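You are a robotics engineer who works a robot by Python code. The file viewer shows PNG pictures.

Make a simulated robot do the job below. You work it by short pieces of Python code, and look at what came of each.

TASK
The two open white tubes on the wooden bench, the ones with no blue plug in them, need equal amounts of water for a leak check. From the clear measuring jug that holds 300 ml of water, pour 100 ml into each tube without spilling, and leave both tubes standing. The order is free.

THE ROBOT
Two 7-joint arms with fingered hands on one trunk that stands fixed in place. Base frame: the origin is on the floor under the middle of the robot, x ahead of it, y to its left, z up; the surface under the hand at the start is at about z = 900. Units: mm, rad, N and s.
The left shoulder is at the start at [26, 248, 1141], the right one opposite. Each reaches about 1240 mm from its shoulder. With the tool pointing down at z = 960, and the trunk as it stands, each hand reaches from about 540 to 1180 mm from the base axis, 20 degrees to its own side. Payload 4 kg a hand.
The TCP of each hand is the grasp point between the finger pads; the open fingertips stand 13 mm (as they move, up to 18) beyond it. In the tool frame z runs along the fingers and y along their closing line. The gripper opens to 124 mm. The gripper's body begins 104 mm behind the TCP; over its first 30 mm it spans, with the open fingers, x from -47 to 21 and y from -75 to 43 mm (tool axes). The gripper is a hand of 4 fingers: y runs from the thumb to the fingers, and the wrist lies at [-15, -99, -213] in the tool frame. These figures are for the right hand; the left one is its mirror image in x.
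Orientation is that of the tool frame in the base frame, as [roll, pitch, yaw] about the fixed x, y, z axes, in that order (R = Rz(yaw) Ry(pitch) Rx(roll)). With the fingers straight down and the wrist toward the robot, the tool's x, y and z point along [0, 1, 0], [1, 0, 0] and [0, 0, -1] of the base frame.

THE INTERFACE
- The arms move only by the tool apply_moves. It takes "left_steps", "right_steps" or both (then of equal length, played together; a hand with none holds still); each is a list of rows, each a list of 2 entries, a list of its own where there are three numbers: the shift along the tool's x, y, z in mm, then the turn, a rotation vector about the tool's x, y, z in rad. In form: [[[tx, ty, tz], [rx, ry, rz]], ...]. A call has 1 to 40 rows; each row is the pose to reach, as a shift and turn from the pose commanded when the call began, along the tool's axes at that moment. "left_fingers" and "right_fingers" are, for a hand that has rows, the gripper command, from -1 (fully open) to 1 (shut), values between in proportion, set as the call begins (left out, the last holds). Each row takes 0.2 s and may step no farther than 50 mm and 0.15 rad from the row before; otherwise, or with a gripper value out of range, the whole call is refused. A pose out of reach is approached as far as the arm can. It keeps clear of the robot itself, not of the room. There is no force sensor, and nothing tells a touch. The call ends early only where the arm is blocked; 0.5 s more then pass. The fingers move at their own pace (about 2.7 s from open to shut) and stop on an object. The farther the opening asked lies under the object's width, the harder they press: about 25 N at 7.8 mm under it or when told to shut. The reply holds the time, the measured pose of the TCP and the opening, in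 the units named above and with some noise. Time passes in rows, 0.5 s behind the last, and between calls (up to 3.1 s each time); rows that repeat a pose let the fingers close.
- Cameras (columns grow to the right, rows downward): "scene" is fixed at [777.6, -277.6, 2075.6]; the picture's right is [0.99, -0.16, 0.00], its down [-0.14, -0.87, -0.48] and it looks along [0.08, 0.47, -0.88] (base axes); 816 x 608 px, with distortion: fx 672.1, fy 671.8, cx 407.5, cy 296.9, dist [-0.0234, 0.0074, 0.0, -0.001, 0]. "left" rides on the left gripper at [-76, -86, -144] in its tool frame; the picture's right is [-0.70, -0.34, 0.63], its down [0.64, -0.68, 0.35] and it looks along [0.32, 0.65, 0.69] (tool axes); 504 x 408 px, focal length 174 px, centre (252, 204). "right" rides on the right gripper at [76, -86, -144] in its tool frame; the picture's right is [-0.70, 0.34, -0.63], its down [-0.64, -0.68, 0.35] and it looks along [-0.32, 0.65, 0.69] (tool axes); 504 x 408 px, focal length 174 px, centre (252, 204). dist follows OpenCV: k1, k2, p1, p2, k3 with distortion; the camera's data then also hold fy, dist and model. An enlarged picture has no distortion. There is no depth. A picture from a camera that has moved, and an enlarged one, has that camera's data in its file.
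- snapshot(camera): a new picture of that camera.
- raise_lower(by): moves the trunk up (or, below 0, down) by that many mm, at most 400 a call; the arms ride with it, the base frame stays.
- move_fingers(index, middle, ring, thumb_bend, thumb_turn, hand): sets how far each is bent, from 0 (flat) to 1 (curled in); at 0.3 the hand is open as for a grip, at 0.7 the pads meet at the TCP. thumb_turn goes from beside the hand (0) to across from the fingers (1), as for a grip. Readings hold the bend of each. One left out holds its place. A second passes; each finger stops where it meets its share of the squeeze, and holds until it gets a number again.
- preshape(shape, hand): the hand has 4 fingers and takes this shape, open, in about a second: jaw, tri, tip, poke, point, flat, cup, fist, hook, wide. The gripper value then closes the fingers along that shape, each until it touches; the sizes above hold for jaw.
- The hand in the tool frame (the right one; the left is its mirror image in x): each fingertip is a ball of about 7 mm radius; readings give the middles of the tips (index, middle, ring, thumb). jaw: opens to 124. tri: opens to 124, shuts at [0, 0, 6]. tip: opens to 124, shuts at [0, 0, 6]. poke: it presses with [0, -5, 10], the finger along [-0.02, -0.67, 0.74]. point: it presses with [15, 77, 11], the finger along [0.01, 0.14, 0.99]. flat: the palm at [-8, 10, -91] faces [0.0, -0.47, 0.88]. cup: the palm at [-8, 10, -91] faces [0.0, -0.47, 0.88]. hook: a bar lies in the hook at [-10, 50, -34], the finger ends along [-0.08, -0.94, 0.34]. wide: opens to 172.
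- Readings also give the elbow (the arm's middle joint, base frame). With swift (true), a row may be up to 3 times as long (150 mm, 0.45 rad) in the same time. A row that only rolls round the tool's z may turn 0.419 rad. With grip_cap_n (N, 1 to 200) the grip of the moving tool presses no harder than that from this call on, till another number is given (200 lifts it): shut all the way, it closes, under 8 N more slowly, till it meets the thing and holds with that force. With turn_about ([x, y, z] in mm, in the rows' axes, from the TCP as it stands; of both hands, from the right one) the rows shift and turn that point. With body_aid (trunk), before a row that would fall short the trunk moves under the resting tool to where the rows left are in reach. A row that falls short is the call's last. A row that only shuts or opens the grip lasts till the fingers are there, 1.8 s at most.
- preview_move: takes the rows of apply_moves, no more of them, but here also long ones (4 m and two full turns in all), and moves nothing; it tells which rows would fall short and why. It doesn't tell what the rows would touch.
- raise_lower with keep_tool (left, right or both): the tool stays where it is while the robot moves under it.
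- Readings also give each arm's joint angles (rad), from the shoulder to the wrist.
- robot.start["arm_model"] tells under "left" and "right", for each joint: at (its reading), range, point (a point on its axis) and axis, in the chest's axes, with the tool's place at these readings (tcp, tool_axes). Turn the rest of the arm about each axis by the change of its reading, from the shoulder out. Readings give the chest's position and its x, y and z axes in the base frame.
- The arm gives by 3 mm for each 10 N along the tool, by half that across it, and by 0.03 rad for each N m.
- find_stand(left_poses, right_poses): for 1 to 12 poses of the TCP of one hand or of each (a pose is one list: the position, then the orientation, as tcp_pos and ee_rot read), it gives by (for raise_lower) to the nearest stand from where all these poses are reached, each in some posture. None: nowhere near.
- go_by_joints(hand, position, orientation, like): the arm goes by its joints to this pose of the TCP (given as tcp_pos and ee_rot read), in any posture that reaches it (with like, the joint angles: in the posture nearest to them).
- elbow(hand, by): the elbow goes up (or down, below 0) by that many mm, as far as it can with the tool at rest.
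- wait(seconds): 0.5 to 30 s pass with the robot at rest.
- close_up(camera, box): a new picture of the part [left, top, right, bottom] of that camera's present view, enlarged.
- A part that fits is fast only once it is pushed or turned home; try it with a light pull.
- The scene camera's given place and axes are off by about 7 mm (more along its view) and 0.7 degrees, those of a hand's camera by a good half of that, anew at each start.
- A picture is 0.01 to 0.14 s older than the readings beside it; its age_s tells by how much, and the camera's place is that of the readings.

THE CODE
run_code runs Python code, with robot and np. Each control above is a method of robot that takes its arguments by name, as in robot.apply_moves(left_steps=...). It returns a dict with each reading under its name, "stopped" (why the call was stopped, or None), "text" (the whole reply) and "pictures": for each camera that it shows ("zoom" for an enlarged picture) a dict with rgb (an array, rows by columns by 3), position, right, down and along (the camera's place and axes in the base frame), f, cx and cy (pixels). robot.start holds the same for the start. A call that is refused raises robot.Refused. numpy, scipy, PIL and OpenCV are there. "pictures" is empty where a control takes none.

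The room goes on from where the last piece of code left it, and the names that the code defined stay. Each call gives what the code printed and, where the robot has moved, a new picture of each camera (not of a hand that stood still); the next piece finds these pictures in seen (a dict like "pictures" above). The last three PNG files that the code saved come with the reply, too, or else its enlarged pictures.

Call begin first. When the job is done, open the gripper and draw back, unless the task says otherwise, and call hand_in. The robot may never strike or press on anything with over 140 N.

Request:
begin()

```text
The code runs in /workdir/runs/start0.
time_s: 0.0
left_tcp_pos: [785.6, 411.0, 1438.8]
left_ee_rot: [-3.141, 0.0, 1.572]
left_grip_width: 123.7
left_shape: jaw
left_bend: [0.3, 0.3, 0.3, 0.3, 0.98]
left_fingertips: [[-8.5, 68.9, 5.1], [8.6, 69.2, 5.1], [25.3, 69.8, -0.1], [-0.7, -69.1, 0.5]]
left_joint angles: [1.864, 0.656, -0.709, 1.264, 1.026, -1.977, 0.34]
left_elbow: [436.6, 546.9, 1257.4]
right_tcp_pos: [810.7, -260.7, 1424.3]
right_ee_rot: [-3.139, 0.0, 1.571]
right_grip_width: 123.5
right_shape: jaw
right_bend: [0.3, 0.3, 0.3, 0.3, 0.98]
right_fingertips: [[8.6, 68.5, 5.3], [-9.2, 69.5, 6.1], [-26.3, 69.5, -0.1], [0.6, -69.1, 0.9]]
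right_joint angles: [2.126, 0.632, -1.29, 1.292, -1.756, 1.702, -2.513]
right_elbow: [411.5, -527.3, 1353.1]
trunk travel left (down, up): [-300.0, 178.0]
chest position: [-8.2, 0.3, 1141.3]
chest axes: [[0.9966, -0.0002, -0.0829], [0.0002, 1.0, -0.0005], [0.0829, 0.0005, 0.9966]]
at 0 s; pictures: scene, right, left
```

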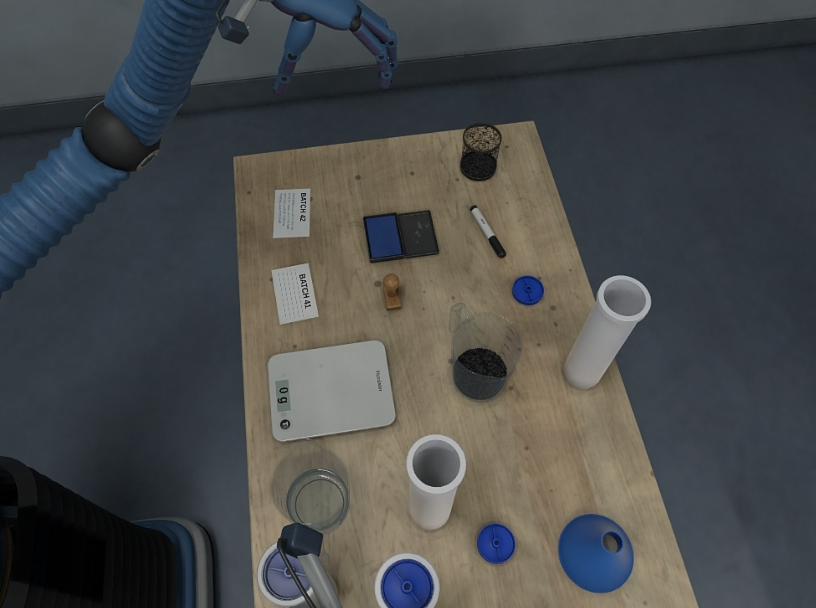

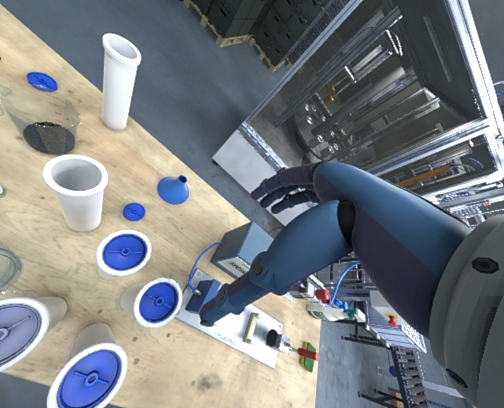

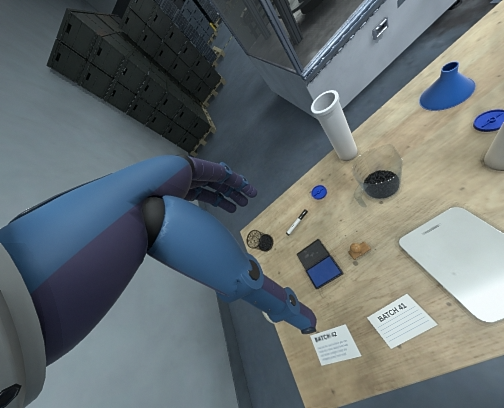

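```python
print(robot.start.keys())
print(robot.start['arm_model'])
for k,v in robot.start['pictures'].items():
    print(k,{a:b for a,b in v.items() if a!='rgb'})
r=robot.close_up(camera='scene',box=[240,410,400,570])
r=robot.close_up(camera='scene',box=[420,280,560,420])
r=robot.close_up(camera='scene',box=[230,400,520,608])
print(r['text'])
```

```text
dict_keys(['stopped', 'text', 'time_s', 'left_tcp_pos', 'left_ee_rot', 'left_grip_width', 'left_shape', 'left_bend', 'left_fingertips', 'left_joint angles', 'left_elbow', 'right_tcp_pos', 'right_ee_rot', 'right_grip_width', 'right_shape', 'right_bend', 'right_fingertips', 'right_joint angles', 'right_elbow', 'trunk travel left (down, up)', 'chest position', 'chest axes', 'pictures', 'arm_model'])
{'left': {'at': [1.86349, 0.65624, -0.70948, 1.26309, 1.02625, -1.97728, 0.34086], 'range': [[-1.15192, 2.96706], [-0.40143, 2.56563], [-2.56563, 2.56563], [0.03491, 2.51327], [-2.86234, 2.86234], [-2.00713, 2.00713], [-3.00197, 3.00197]], 'point': [[33.2, 162.1, 1.7], [33.2, 247.5, 1.8], [151.3, 342.6, 38.2], [432.7, 545.8, 153.9], [515.5, 525.5, 286.7], [639.2, 425.1, 571.7], [676.0, 425.2, 530.8]], 'axis': [[0.0, -1.0, -0.0005], [-0.294, -0.0005, 0.9558], [-0.7573, -0.61, -0.2333], [0.634, -0.6009, -0.4868], [-0.3787, 0.3076, -0.8729], [-0.2483, -0.9424, -0.2243], [-0.6691, -0.0006, 0.7431]], 'slides': [False, False, False, False, False, False, False], 'tcp': [756.4, 410.3, 367.9], 'tool_axes': [[-0.0002, 1.0, 0.0006], [0.9962, 0.0001, 0.0872], [0.0872, 0.0006, -0.9962]]}, 'right': {'at': [2.12494, 0.63233, -1.28945, 1.29154, -1.75598, 1.70152, -2.51397], 'range': [[-1.15192, 2.96706], [-0.40143, 2.56563], [-2.56563, 2.56563], [0.03491, 2.51327], [-2.86234, 2.86234], [-2.00713, 2.00713], [-3.00197, 3.00197]], 'point': [[33.2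, -163.4, 1.6], [33.2, -248.7, 1.5], [139.8, -340.9, 68.3], [400.8, -527.8, 243.8], [499.7, -467.0, 350.9], [665.8, -277.1, 558.0], [702.6, -277.1, 517.1]], 'axis': [[0.0, -1.0, -0.0005], [0.5312, 0.0005, -0.8473], [0.6835, -0.5912, 0.4282], [-0.6493, -0.2244, 0.7267], [0.509, 0.5817, 0.6344], [-0.4358, 0.8098, -0.3928], [0.6696, 0.0001, -0.7427]], 'slides': [False, False, False, False, False, False, False], 'tcp': [783.2, -262.1, 354.3], 'tool_axes': [[0.0004, 1.0, 0.0004], [0.9961, -0.0004, 0.0878], [0.0878, 0.0004, -0.9961]]}}
scene {'position': array([ 777.6, -277.6, 2075.6]), 'right': array([ 0.9874, -0.1584,  0.    ]), 'down': array([-0.1389, -0.8662, -0.4799]), 'along': array([ 0.076 ,  0.4739, -0.8773]), 'f': 672.1, 'cx': 407.5, 'cy': 296.9, 'fy': 671.8, 'dist': array([-0.0234,  0.0074,  0.    , -0.001 ,  0.    ]), 'model': 'radial', 'age_s': 0.102}
right {'position': array([ 725.4, -185.3, 1567.3]), 'right': array([ 0.3369, -0.6965,  0.6335]), 'down': array([-0.6827, -0.6441, -0.3451]), 'along': array([ 0.6484, -0.3162, -0.6925]), 'f': 173.5, 'cx': 252.0, 'cy': 204.0, 'age_s': 0.03}
left {'position': array([ 700.7,  335.1, 1583. ]), 'right': array([-0.339 , -0.6964, -0.6326]), 'down': array([-0.6817,  0.6452, -0.345 ]), 'along': array([ 0.6484,  0.3143, -0.6934]), 'f': 173.5, 'cx': 252.0, 'cy': 204.0, 'age_s': 0.021}
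2.80 times; it has an f, cx and cy of its own
at 0 s; pictures: 002_zoom.png, 003_zoom.png, 004_zoom.png
```

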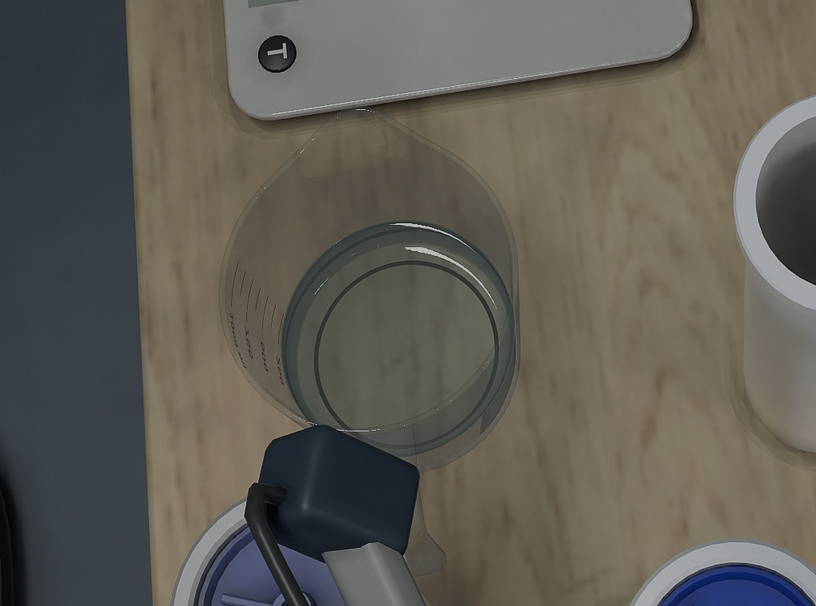

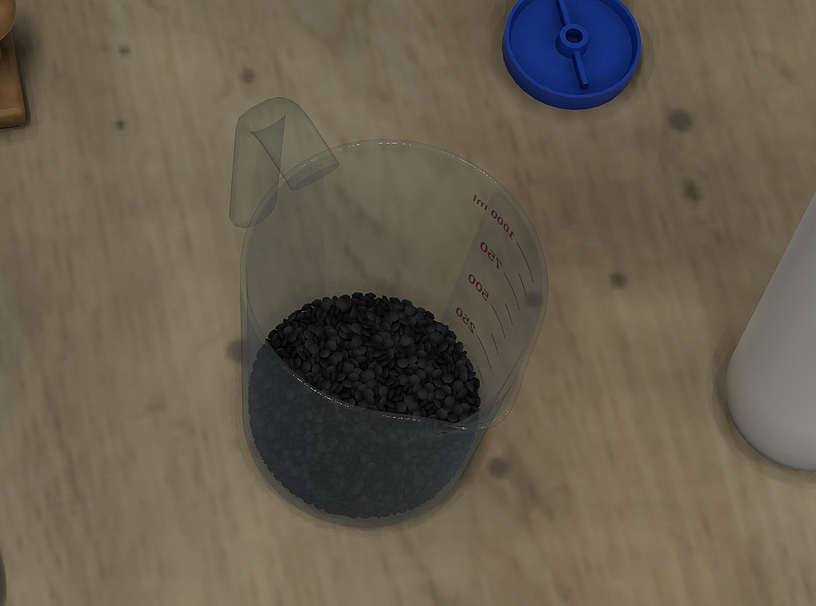

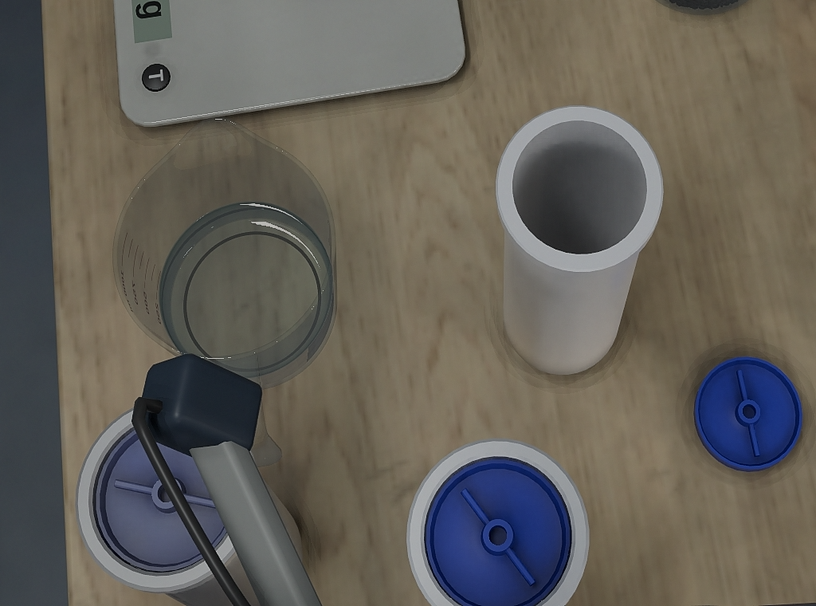

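```python
import cv2
from PIL import Image, ImageDraw
from scipy.spatial.transform import Rotation as Rot
np.set_printoptions(precision=3,suppress=True,linewidth=160)
def ray(p,u,v):
    x=(u-p['cx'])/p['f']; y=(v-p['cy'])/p.get('fy',p['f'])
    if 'dist' in p and p['dist'] is not None:
        K=np.array([[p['f'],0,p['cx']],[0,p.get('fy',p['f']),p['cy']],[0,0,1]])
        x,y=cv2.undistortPoints(np.array([[[u,v]]],float),K,np.array(p['dist']))[0,0]
    d=np.array(p['along'])+x*np.array(p['right'])+y*np.array(p['down'])
    return np.array(p['position'],float),d/np.linalg.norm(d)
def onz(p,u,v,z=900):
    o,d=ray(p,u,v); return o+d*(z-o[2])/d[2]
def proj(p,P):
    P=np.atleast_2d(P)-p['position']
    c=np.stack([P@p['right'],P@p['down'],P@p['along']],1)
    x=c[:,0]/c[:,2]; y=c[:,1]/c[:,2]
    if 'dist' in p and p['dist'] is not None:
        k1,k2,p1,p2,k3=p['dist']; r2=x*x+y*y; k=1+k1*r2+k2*r2**2+k3*r2**3
        x,y=x*k+2*p1*x*y+p2*(r2+2*x*x), y*k+p1*(r2+2*y*y)+2*p2*x*y
    return np.stack([x*p['f']+p['cx'],y*p.get('fy',p['f'])+p['cy']],1)
def tri(obs):
    A=np.zeros((3,3));b=np.zeros(3)
    for p,u,v in obs:
        o,d=ray(p,u,v); M=np.eye(3)-np.outer(d,d); A+=M;b+=M@o
    X=np.linalg.solve(A,b)
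    return X,[np.linalg.norm(np.cross(X-ray(p,u,v)[0],ray(p,u,v)[1])) for p,u,v in obs]
S0=robot.start['pictures']
s,rr,ll=S0['scene'],S0['right'],S0['left']
print('tubeA top',tri([(s,436,461),(rr,76,174)]))
print('tubeB top',tri([(s,624,298),(rr,122,47),(ll,325,102)]))
print('plug',tri([(s,528,289),(rr,42,81),(ll,319,191)]))
print('plug2',tri([(s,496,542),(rr,134,211),(ll,490,119)]))
print('plug tube',tri([(s,407,585),(rr,124,252)]))
for n,uv in dict(jug=(319,499),tubeA=(430,511),tubeB=(583,372),sc1=(268,356),sc2=(383,340),sc3=(397,423),sc4=(274,441),t1=(234,156),t2=(533,121),t3=(254,607),t4=(698,607),gran=(480,373),funnel=(596,552)).items():
    print(n,onz(s,*uv))
r=robot.close_up(camera='right',box=[0,180,230,408])
r=robot.close_up(camera='scene',box=[260,330,410,450])
```

```text
tubeA top (array([ 848.242,  -48.881, 1205.98 ]), [np.float64(6.11942001839201), np.float64(6.119420018392002)])
tubeB top (array([1169.591,  151.207, 1193.898]), [np.float64(7.330293882330404), np.float64(7.39908692494398), np.float64(1.9469242354037988)])
plug (array([1112.989,  332.136,  921.088]), [np.float64(6.204569950639202), np.float64(5.646483375229301), np.float64(0.8906424949880418)])
plug2 (array([ 947.708, -119.818,  920.781]), [np.float64(8.868056494511185), np.float64(9.219543278032145), np.float64(0.9767684267570452)])
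plug tube (array([ 794.06 , -184.559, 1140.544]), [np.float64(6.594647554696745), np.float64(6.594647554696839)])
jug [667.087  -8.849 900.   ]
tubeA [851.589 -58.762 900.   ]
tubeB [1180.328  145.841  900.   ]
sc1 [596.985 272.817 900.   ]
sc2 [817.859 271.432 900.   ]
sc3 [819.528 103.536 900.   ]
sc4 [597.508 105.287 900.   ]
t1 [550.335 777.542 900.   ]
t2 [1243.037  773.358  900.   ]
t3 [ 547.932 -161.889  900.   ]
t4 [1250.066 -276.323  900.   ]
gran [988.156 174.869 900.   ]
funnel [1111.97  -168.447  900.   ]
at 0 s; pictures: 005_zoom.png, 006_zoom.png
```

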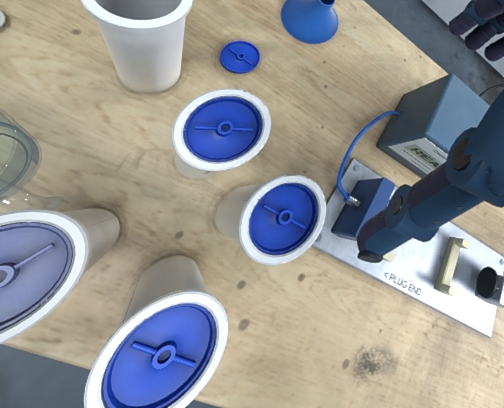

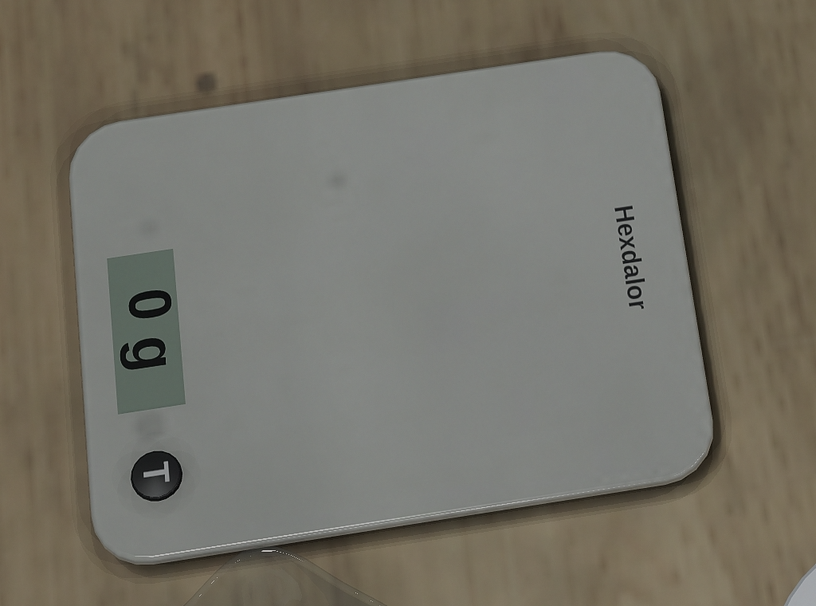

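```python
from scipy.spatial.transform import Slerp
last=robot.start
def Rof(rpy): return Rot.from_euler('xyz',rpy).as_matrix()
def rpy(R): return Rot.from_matrix(R).as_euler('xyz')
def meas(h,r=None):
    r=r or last
    return np.array(r[h+'_tcp_pos'],float),Rof(r[h+'_ee_rot'])
cmd={h:meas(h) for h in('left','right')}
def RV(v): return Rot.from_rotvec(v).as_matrix()
def Rz(d): return RV([0,0,np.radians(d)])
def interp(P0,R0,P1,R1,step=30,rstep=0.1,ease=True,nmin=1):
    rv=Rot.from_matrix(R0.T@R1).as_rotvec()
    n=max(nmin,int(np.ceil(max(np.linalg.norm(P1-P0)/step,np.linalg.norm(rv)/rstep)*(1.5 if ease else 1))))
    out=[]
    for i in range(1,n+1):
        t=i/n
        if ease: t=t*t*(3-2*t)
        out.append((P0+(P1-P0)*t,R0@RV(rv*t)))
    return out
def rows_of(h,poses):
    P0,R0=cmd[h]
    return [[(R0.T@(P-P0)).tolist(),Rot.from_matrix(R0.T@R).as_rotvec().tolist()] for P,R in poses]
def status(h):
    P,R=meas(h);Pc,Rc=cmd[h]
    print(h,'t',last['time_s'],'pos',P,'err',P-Pc,'roterr',Rot.from_matrix(R@Rc.T).as_rotvec(),'w',last[h+'_grip_width'],'\n   q',last[h+'_joint angles'],'elbow',last[h+'_elbow'],'stop',last['stopped'])
def play(h,poses,fingers=None,quiet=False,**kw):
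    global last
    for i in range(0,len(poses),40):
        ch=poses[i:i+40]
        a={h+'_steps':rows_of(h,ch)}
        if fingers is not None: a[h+'_fingers']=fingers
        last=robot.apply_moves(**a,**kw)
        if last['stopped']:
            print('STOPPED',last['text']); cmd[h]=meas(h); raise RuntimeError('stopped')
        cmd[h]=(ch[-1][0].copy(),ch[-1][1].copy())
    if not quiet: status(h)
    return last
def goto(h,P=None,R=None,step=30,rstep=0.1,**kw):
    P0,R0=cmd[h]
    P=P0 if P is None else np.array(P,float); R=R0 if R is None else R
    return play(h,interp(P0,R0,P,R,step,rstep),**kw)
def preview(h,poses):
    r=robot.preview_move(**{h+'_steps':rows_of(h,poses)}); print(r['text']); return r
def snap(c): return robot.snapshot(camera=c)['pictures'][c]
def zoom(c,box): return robot.close_up(camera=c,box=[int(b) for b in box])['pictures']['zoom']
goto('right',[760,-440,1424])
goto('left',[700,230,1400])
```

```text
right t 3.1 pos [ 757.7 -441.  1424.6] err [-2.3 -1.   0.6] roterr [0. 0. 0.] w 123.5 
   q [2.128, 0.876, -1.246, 1.349, -1.723, 1.735, -2.7] elbow [339.0, -625.6, 1318.3] stop None
left t 6.4 pos [ 698.4  230.7 1403.7] err [-1.6  0.7  3.7] roterr [0. 0. 0.] w 123.7 
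   q [2.082, 0.728, -1.175, 1.616, 1.417, -1.827, 0.838] elbow [391.2, 569.2, 1322.8] stop None
at 6 s; pictures: scene, right, left
```

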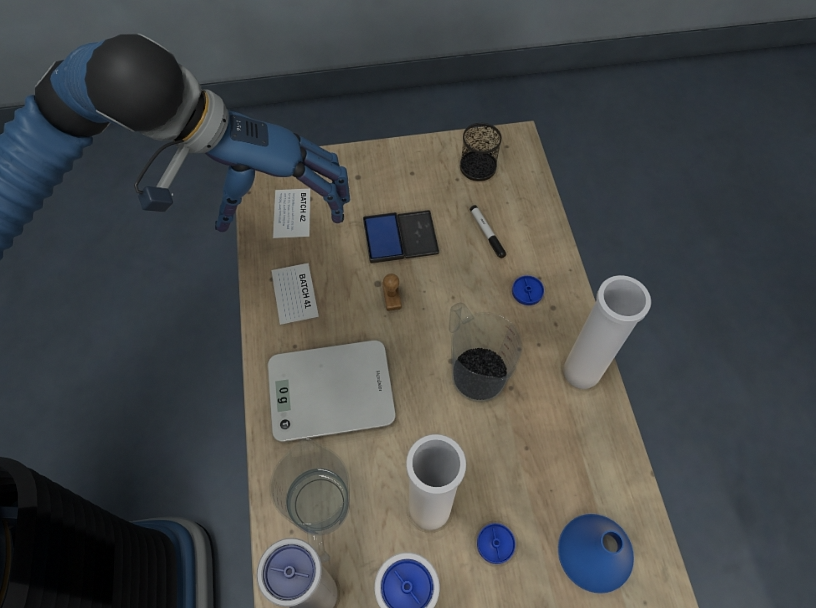

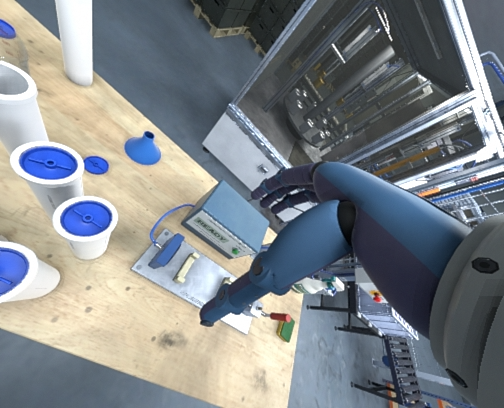

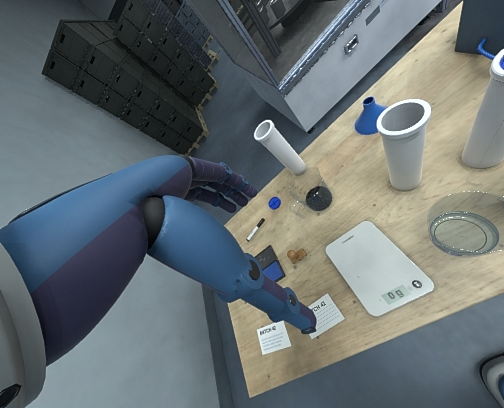

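```python
V1=dict(seen)
zj_s=zoom('scene',[240,430,400,608])
zj_l=zoom('left',[404,160,504,280])
zh=zoom('scene',[120,90,360,250])
```

```text
at 6 s; pictures: 010_zoom.png, 011_zoom.png, 012_zoom.png
```

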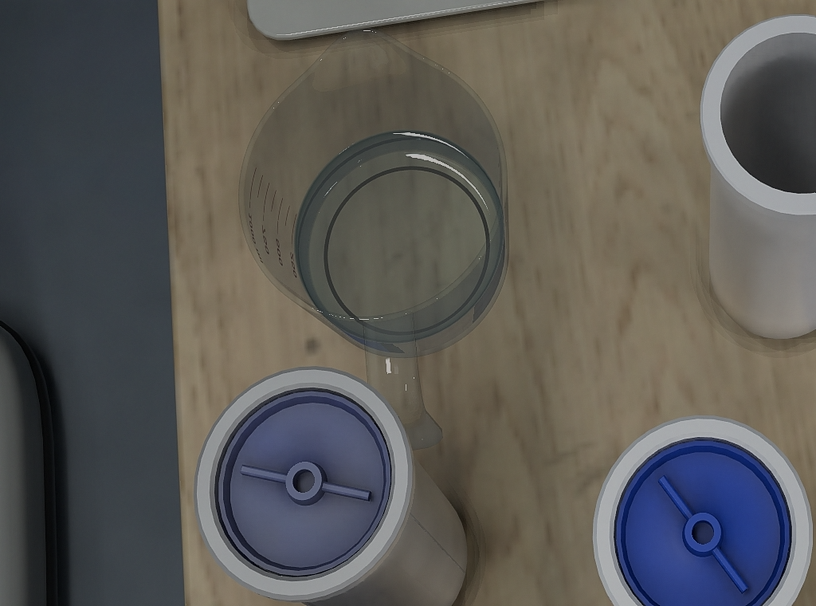

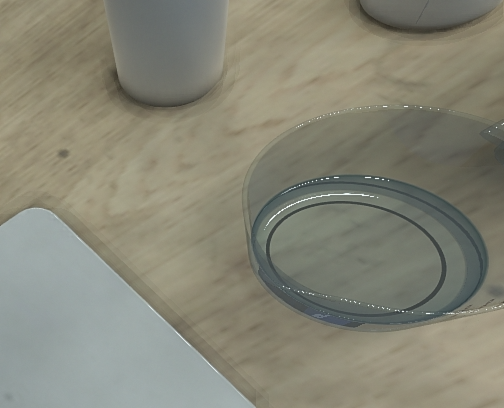

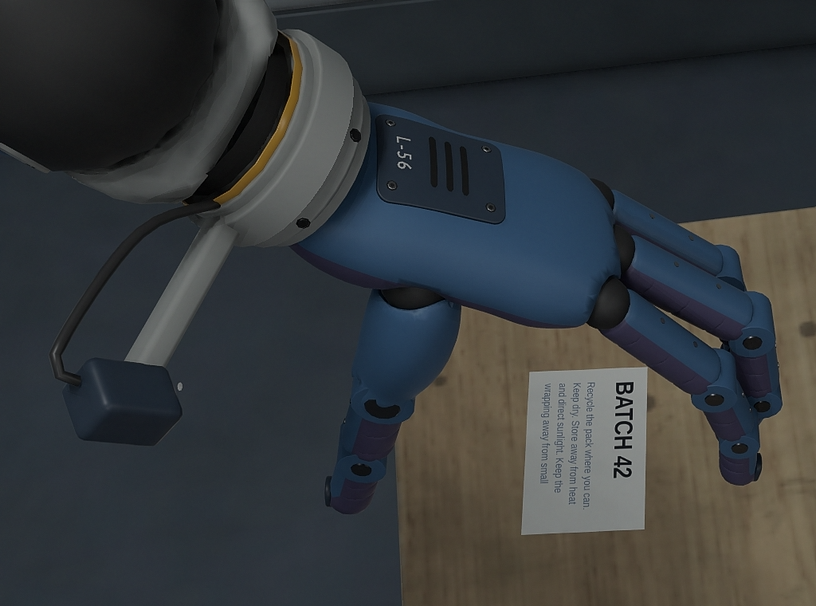

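```python
AM=robot.start['arm_model']
def chest(r=None):
    r=r or last
    return np.array(r['chest position'],float),np.array(r['chest axes'],float).T
def fk(h,q,ch=None):
    m=AM[h]; c,C=ch or chest()
    R=np.eye(3);t=np.zeros(3);pts=[]
    for i in range(7):
        a=np.array(m['axis'][i]);a/=np.linalg.norm(a);p=np.array(m['point'][i])
        pts.append(c+C@(R@p+t))
        Ri=RV(a*(q[i]-m['at'][i])); ti=p-Ri@p
        t=R@ti+t; R=R@Ri
    return c+C@(R@np.array(m['tcp'])+t), C@R@np.array(m['tool_axes']).T, np.array(pts)
for h in('left','right'):
    P,R,pts=fk(h,last[h+'_joint angles']); print(P,meas(h)[0],pts[[1,3,5]],np.linalg.norm(pts[3]-pts[1]),np.linalg.norm(pts[5]-pts[3]))
print(chest(), last['trunk travel left (down, up)'])
def HS(h,psi,pitch=0):
    ps,pt=np.radians([psi,pitch])
    z=np.array([np.cos(ps)*np.cos(pt),np.sin(ps)*np.cos(pt),-np.sin(pt)])
    up=np.array([np.cos(ps)*np.sin(pt),np.sin(ps)*np.sin(pt),np.cos(pt)])
    x=up if h=='right' else -up
    return np.stack([x,np.cross(z,x),z],1)
P0,R0=cmd['left']
path=interp(P0,R0,np.array([640,280,1250.]),HS('left',-70,20),step=30,rstep=0.1)
print(len(path))
r=preview('left',path); print(r.keys())
```

```text
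[ 691.339  229.462 1410.015] [ 698.4  230.7 1403.7] [[  24.921  245.598 1140.554]
 [ 391.6    566.08  1326.369]
 [ 591.763  244.019 1622.983]] 521.2383619258158 481.42248591440864
[ 748.435 -441.971 1431.774] [ 757.8 -440.8 1425.2] [[  24.909 -250.601 1139.809]
 [ 337.38  -627.306 1319.255]
 [ 648.606 -456.887 1644.635]] 521.2913956631116 481.4317064666335
(array([  -8.3,   -1.9, 1141.3]), array([[ 0.997,  0.   ,  0.083],
       [ 0.   ,  1.   , -0.001],
       [-0.083,  0.001,  0.997]])) [-300.0, 178.0]
19
every row is in reach
left fingertips at the last pose, as now bent (base frame): [[706.0, 297.0, 1258.0], [704.0, 302.0, 1242.0], [701.0, 312.0, 1227.0], [574.0, 256.0, 1251.0]]
dict_keys(['stopped', 'text', 'every row is in reach', 'left fingertips at the last pose, as now bent (base frame)', 'pictures'])
at 6 s; pictures: scene
```

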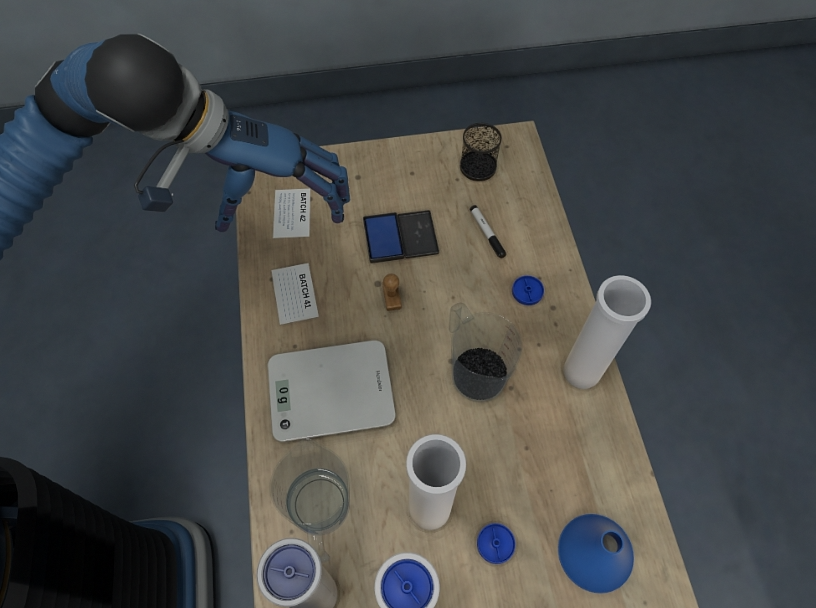

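```python
play('left',path)
goto('left',[640,260,1120])
print(chest())
V2=snap('left')
uv=proj(V2,[667,-9,970])[0];print(uv)
zj2=zoom('left',[uv[0]-65,uv[1]-55,uv[0]+65,uv[1]+55])
```

```text
left t 11.4 pos [ 635.9  281.  1252.2] err [-4.1  1.   2.2] roterr [-0.001 -0.002 -0.002] w 123.7 
   q [1.445, 1.389, -0.939, 2.218, 1.333, -0.707, 1.815] elbow [151.8, 751.2, 1133.8] stop None
left t 13.2 pos [ 638.5  258.5 1122.3] err [-1.5 -1.5  2.3] roterr [-0.001 -0.002 -0.002] w 123.7 
   q [1.288, 1.419, -1.07, 2.3, 0.963, -0.524, 2.037] elbow [134.8, 756.1, 1114.8] stop None
(array([ -10.5,    0.5, 1137.9]), array([[ 0.997,  0.   ,  0.083],
       [ 0.   ,  1.   ,  0.001],
       [-0.083, -0.001,  0.997]]))
[338.752 311.367]
at 13 s; pictures: scene, left, 018_zoom.png
```

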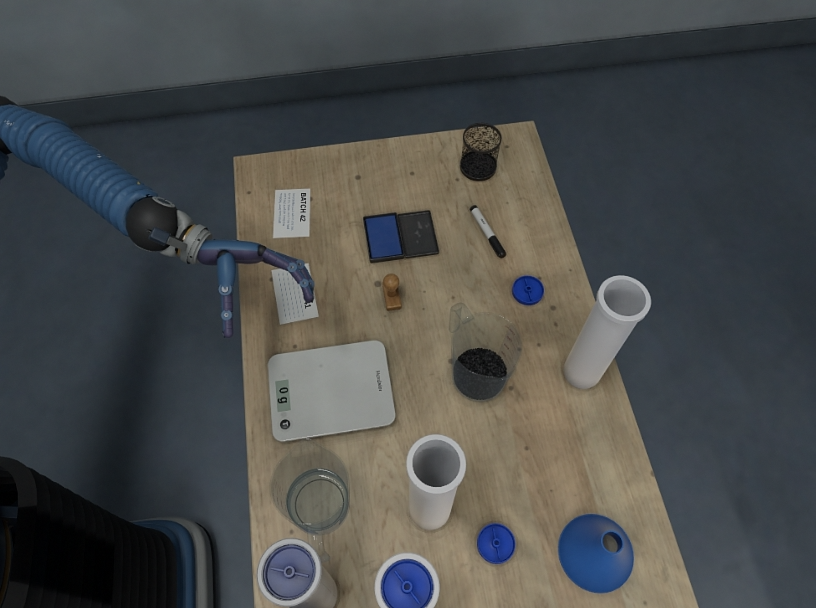

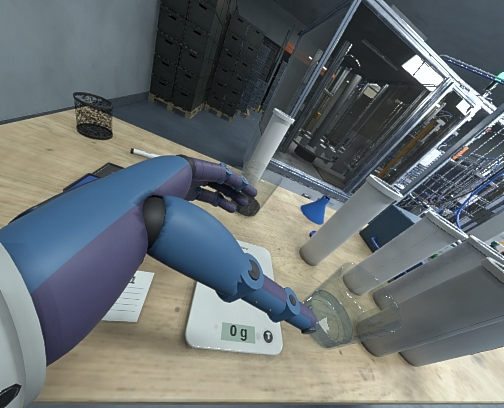

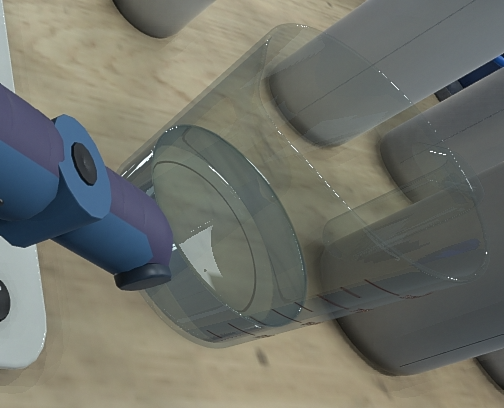

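```python
def virt(p,target,half_mm,W=800,H=700,up=(0,0,1)):
    o=np.array(p['position'],float);a=np.array(target,float)-o;D=np.linalg.norm(a);a/=D
    r=np.cross(a,np.array(up,float));r/=np.linalg.norm(r);d=np.cross(a,r)
    f=W/2/(half_mm/D)
    u,v=np.meshgrid(np.arange(W),np.arange(H))
    X=o+(a+((u-W/2)/f)[...,None]*r+((v-H/2)/f)[...,None]*d).reshape(-1,3)*100
    m=proj(p,X).reshape(H,W,2).astype(np.float32)
    img=cv2.remap(np.ascontiguousarray(p['rgb']),m[...,0],m[...,1],cv2.INTER_CUBIC)
    return dict(rgb=img,position=o,right=r,down=d,along=a,f=f,cx=W/2,cy=H/2)
def look(c,target,half_mm,full=None,up=(0,0,1),W=800,H=700):
    p=full or snap(c)
    uv=proj(p,target)[0]
    o=p['position'];a=np.array(target,float)-o;a/=np.linalg.norm(a)
    r=np.cross(a,np.array(up,float));r/=np.linalg.norm(r);d=np.cross(a,r)
    pts=proj(p,[np.array(target)+half_mm*(i*r+j*d*H/W) for i in(-1,1) for j in(-1,1)])
    h,w=p['rgb'].shape[:2]
    box=[max(0,pts[:,0].min()),max(0,pts[:,1].min()),min(w,pts[:,0].max()),min(h,pts[:,1].max())]
    z=zoom(c,box)
    return virt(z,target,half_mm,W,H,up)
def circ(c,r,n=90):
    t=np.linspace(0,2*np.pi,n+1); return np.array(c,float)+r*np.stack([np.cos(t),np.sin(t),0*t],1)
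def show(p,name,curves=(),pts=(),grid=False,gain=1.0):
    im=Image.fromarray(np.clip(p['rgb'].astype(float)*gain,0,255).astype(np.uint8));d=ImageDraw.Draw(im)
    for c in curves:
        for u,v in proj(p,c): d.point((u,v),fill=(255,0,0)); d.point((u+1,v),fill=(255,0,0))
    for q in pts:
        u,v=proj(p,q)[0]; d.line([u-5,v,u+5,v],fill=(0,255,0)); d.line([u,v-5,u,v+5],fill=(0,255,0))
    im.save(name)
J2=virt(zj2,[667,-9,970],120); show(J2,'a.png')
TA2=look('left',[850,-55,1060],200); show(TA2,'b.png')
TB2=look('left',[1175,148,1060],200); show(TB2,'c.png')
```

```text
at 13 s; pictures: a.png, b.png, c.png
```

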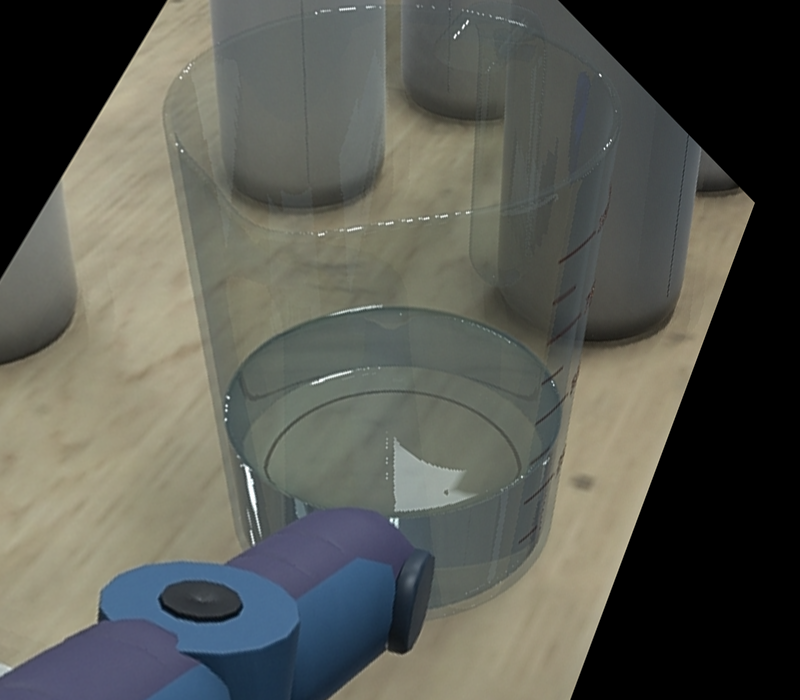

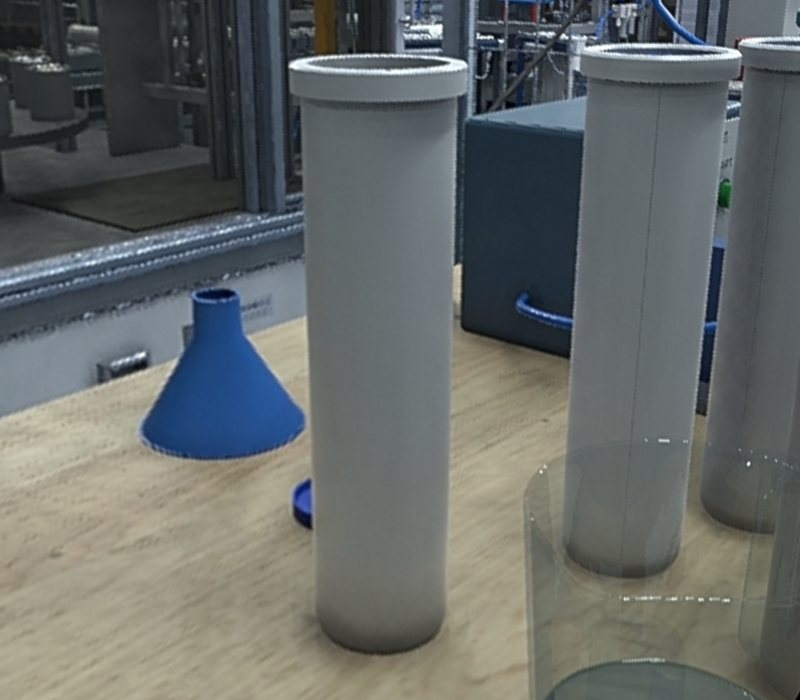

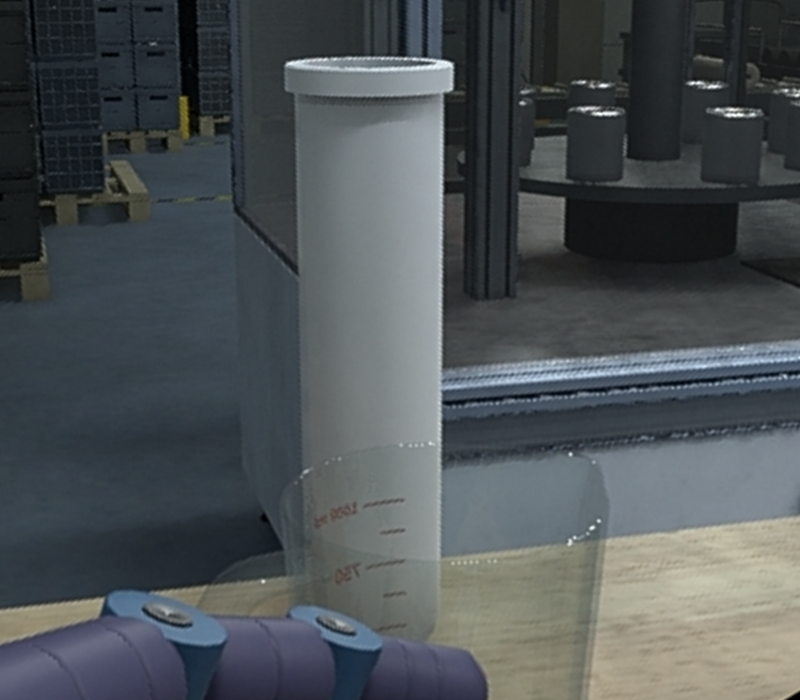

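```python
import time
def mosaic(c,n=3):
    p=snap(c);h,w=p['rgb'].shape[:2]
    zs=[]
    for i in range(n):
        for j in range(n):
            zs.append(zoom(c,[w*j/n,h*i/n,w*(j+1)/n,h*(i+1)/n]))
    return dict(cam=c,full=p,tiles=zs)
t0=time.time()
M=[mosaic('scene',3),mosaic('left',3),mosaic('right',3)]
print(time.time()-t0)
print({a:b for a,b in M[1]['tiles'][0].items() if a!='rgb'})
def ortho(m,z=900,x0=500,x1=1300,y0=-700,y1=800,res=1.0,corr=None):
    xs=np.arange(x0,x1,res);ys=np.arange(y1,y0,-res)
    X,Y=np.meshgrid(xs,ys);P=np.stack([X,Y,np.full_like(X,z,dtype=float)],-1).reshape(-1,3)
    out=np.zeros(X.shape+(3,),np.uint8)
    for p in [m['full']]+m['tiles']:
        if corr: p=corr(p,m['cam'],m['full'])
        uv=proj(p,P).reshape(X.shape+(2,)).astype(np.float32);h,w=p['rgb'].shape[:2]
        ok=((P-p['position'])@p['along']>10).reshape(X.shape)&(uv[...,0]>0)&(uv[...,0]<w-1)&(uv[...,1]>0)&(uv[...,1]<h-1)
        if 'dist' in p:
            ok&=(((P-p['position'])@p['along'])/np.linalg.norm(P-p['position'],axis=1)>0.7).reshape(X.shape)
        im=cv2.remap(np.ascontiguousarray(p['rgb']),uv[...,0],uv[...,1],cv2.INTER_LINEAR)
        out[ok]=im[ok]
    return out
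O=[ortho(m) for m in M]
Image.fromarray(np.hstack(O)).resize((1600,1000)).save('a.png')
```

```text
30.349034309387207
{'position': array([ 519.4,  331.5, 1244.2]), 'right': array([-0.032, -0.898,  0.439]), 'down': array([-0.602, -0.333, -0.725]), 'along': array([ 0.797, -0.288, -0.53 ]), 'f': 520.6, 'cx': 756.0, 'cy': 612.0, 'age_s': 0.04}
at 13 s; pictures: a.png
```

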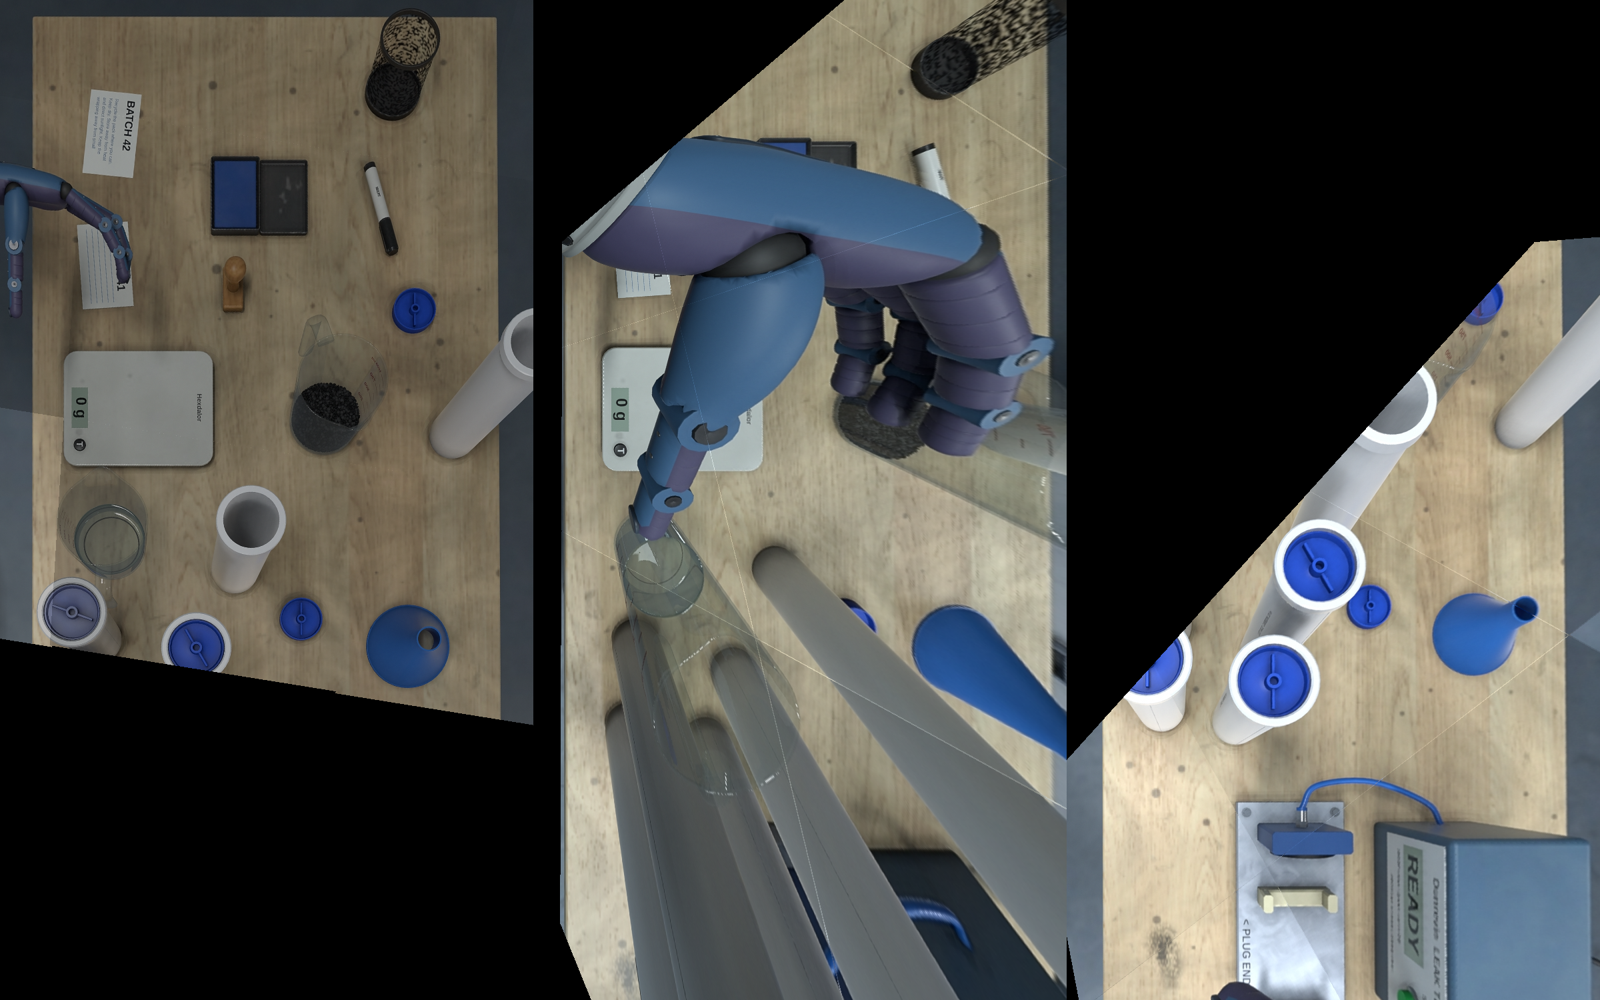

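```python
goto('left',[680,330,1230],HS('left',-75,50)); M.append(mosaic('left',3))
goto('left',[850,420,1200],HS('left',-20,45)); M.append(mosaic('left',3))
goto('left',[900,480,1200],HS('left',-85,35)); M.append(mosaic('left',3))
O=[ortho(m) for m in M[3:]]
Image.fromarray(np.hstack(O)).resize((1600,1000)).save('a.png')
```

```text
left t 15.2 pos [ 677.9  330.4 1232.4] err [-2.1  0.4  2.4] roterr [-0.003  0.003 -0.007] w 123.7 
   q [1.616, 1.232, -0.988, 1.993, 1.496, -1.21, 1.295] elbow [228.4, 727.6, 1147.0] stop None
left t 18.6 pos [ 849.3  420.5 1202. ] err [-0.7  0.5  2. ] roterr [ 0.003  0.006 -0.   ] w 123.7 
   q [1.621, 1.016, -1.124, 1.806, 0.752, -1.578, 2.091] elbow [330.2, 676.8, 1150.5] stop None
left t 22.7 pos [ 898.8  481.4 1201.7] err [-1.2  1.4  1.7] roterr [-0.002 -0.001 -0.001] w 123.7 
   q [1.482, 0.974, -0.887, 1.18, 1.885, -1.117, 0.529] elbow [340.8, 662.0, 1114.4] stop None
at 23 s; pictures: scene, left, a.png
```

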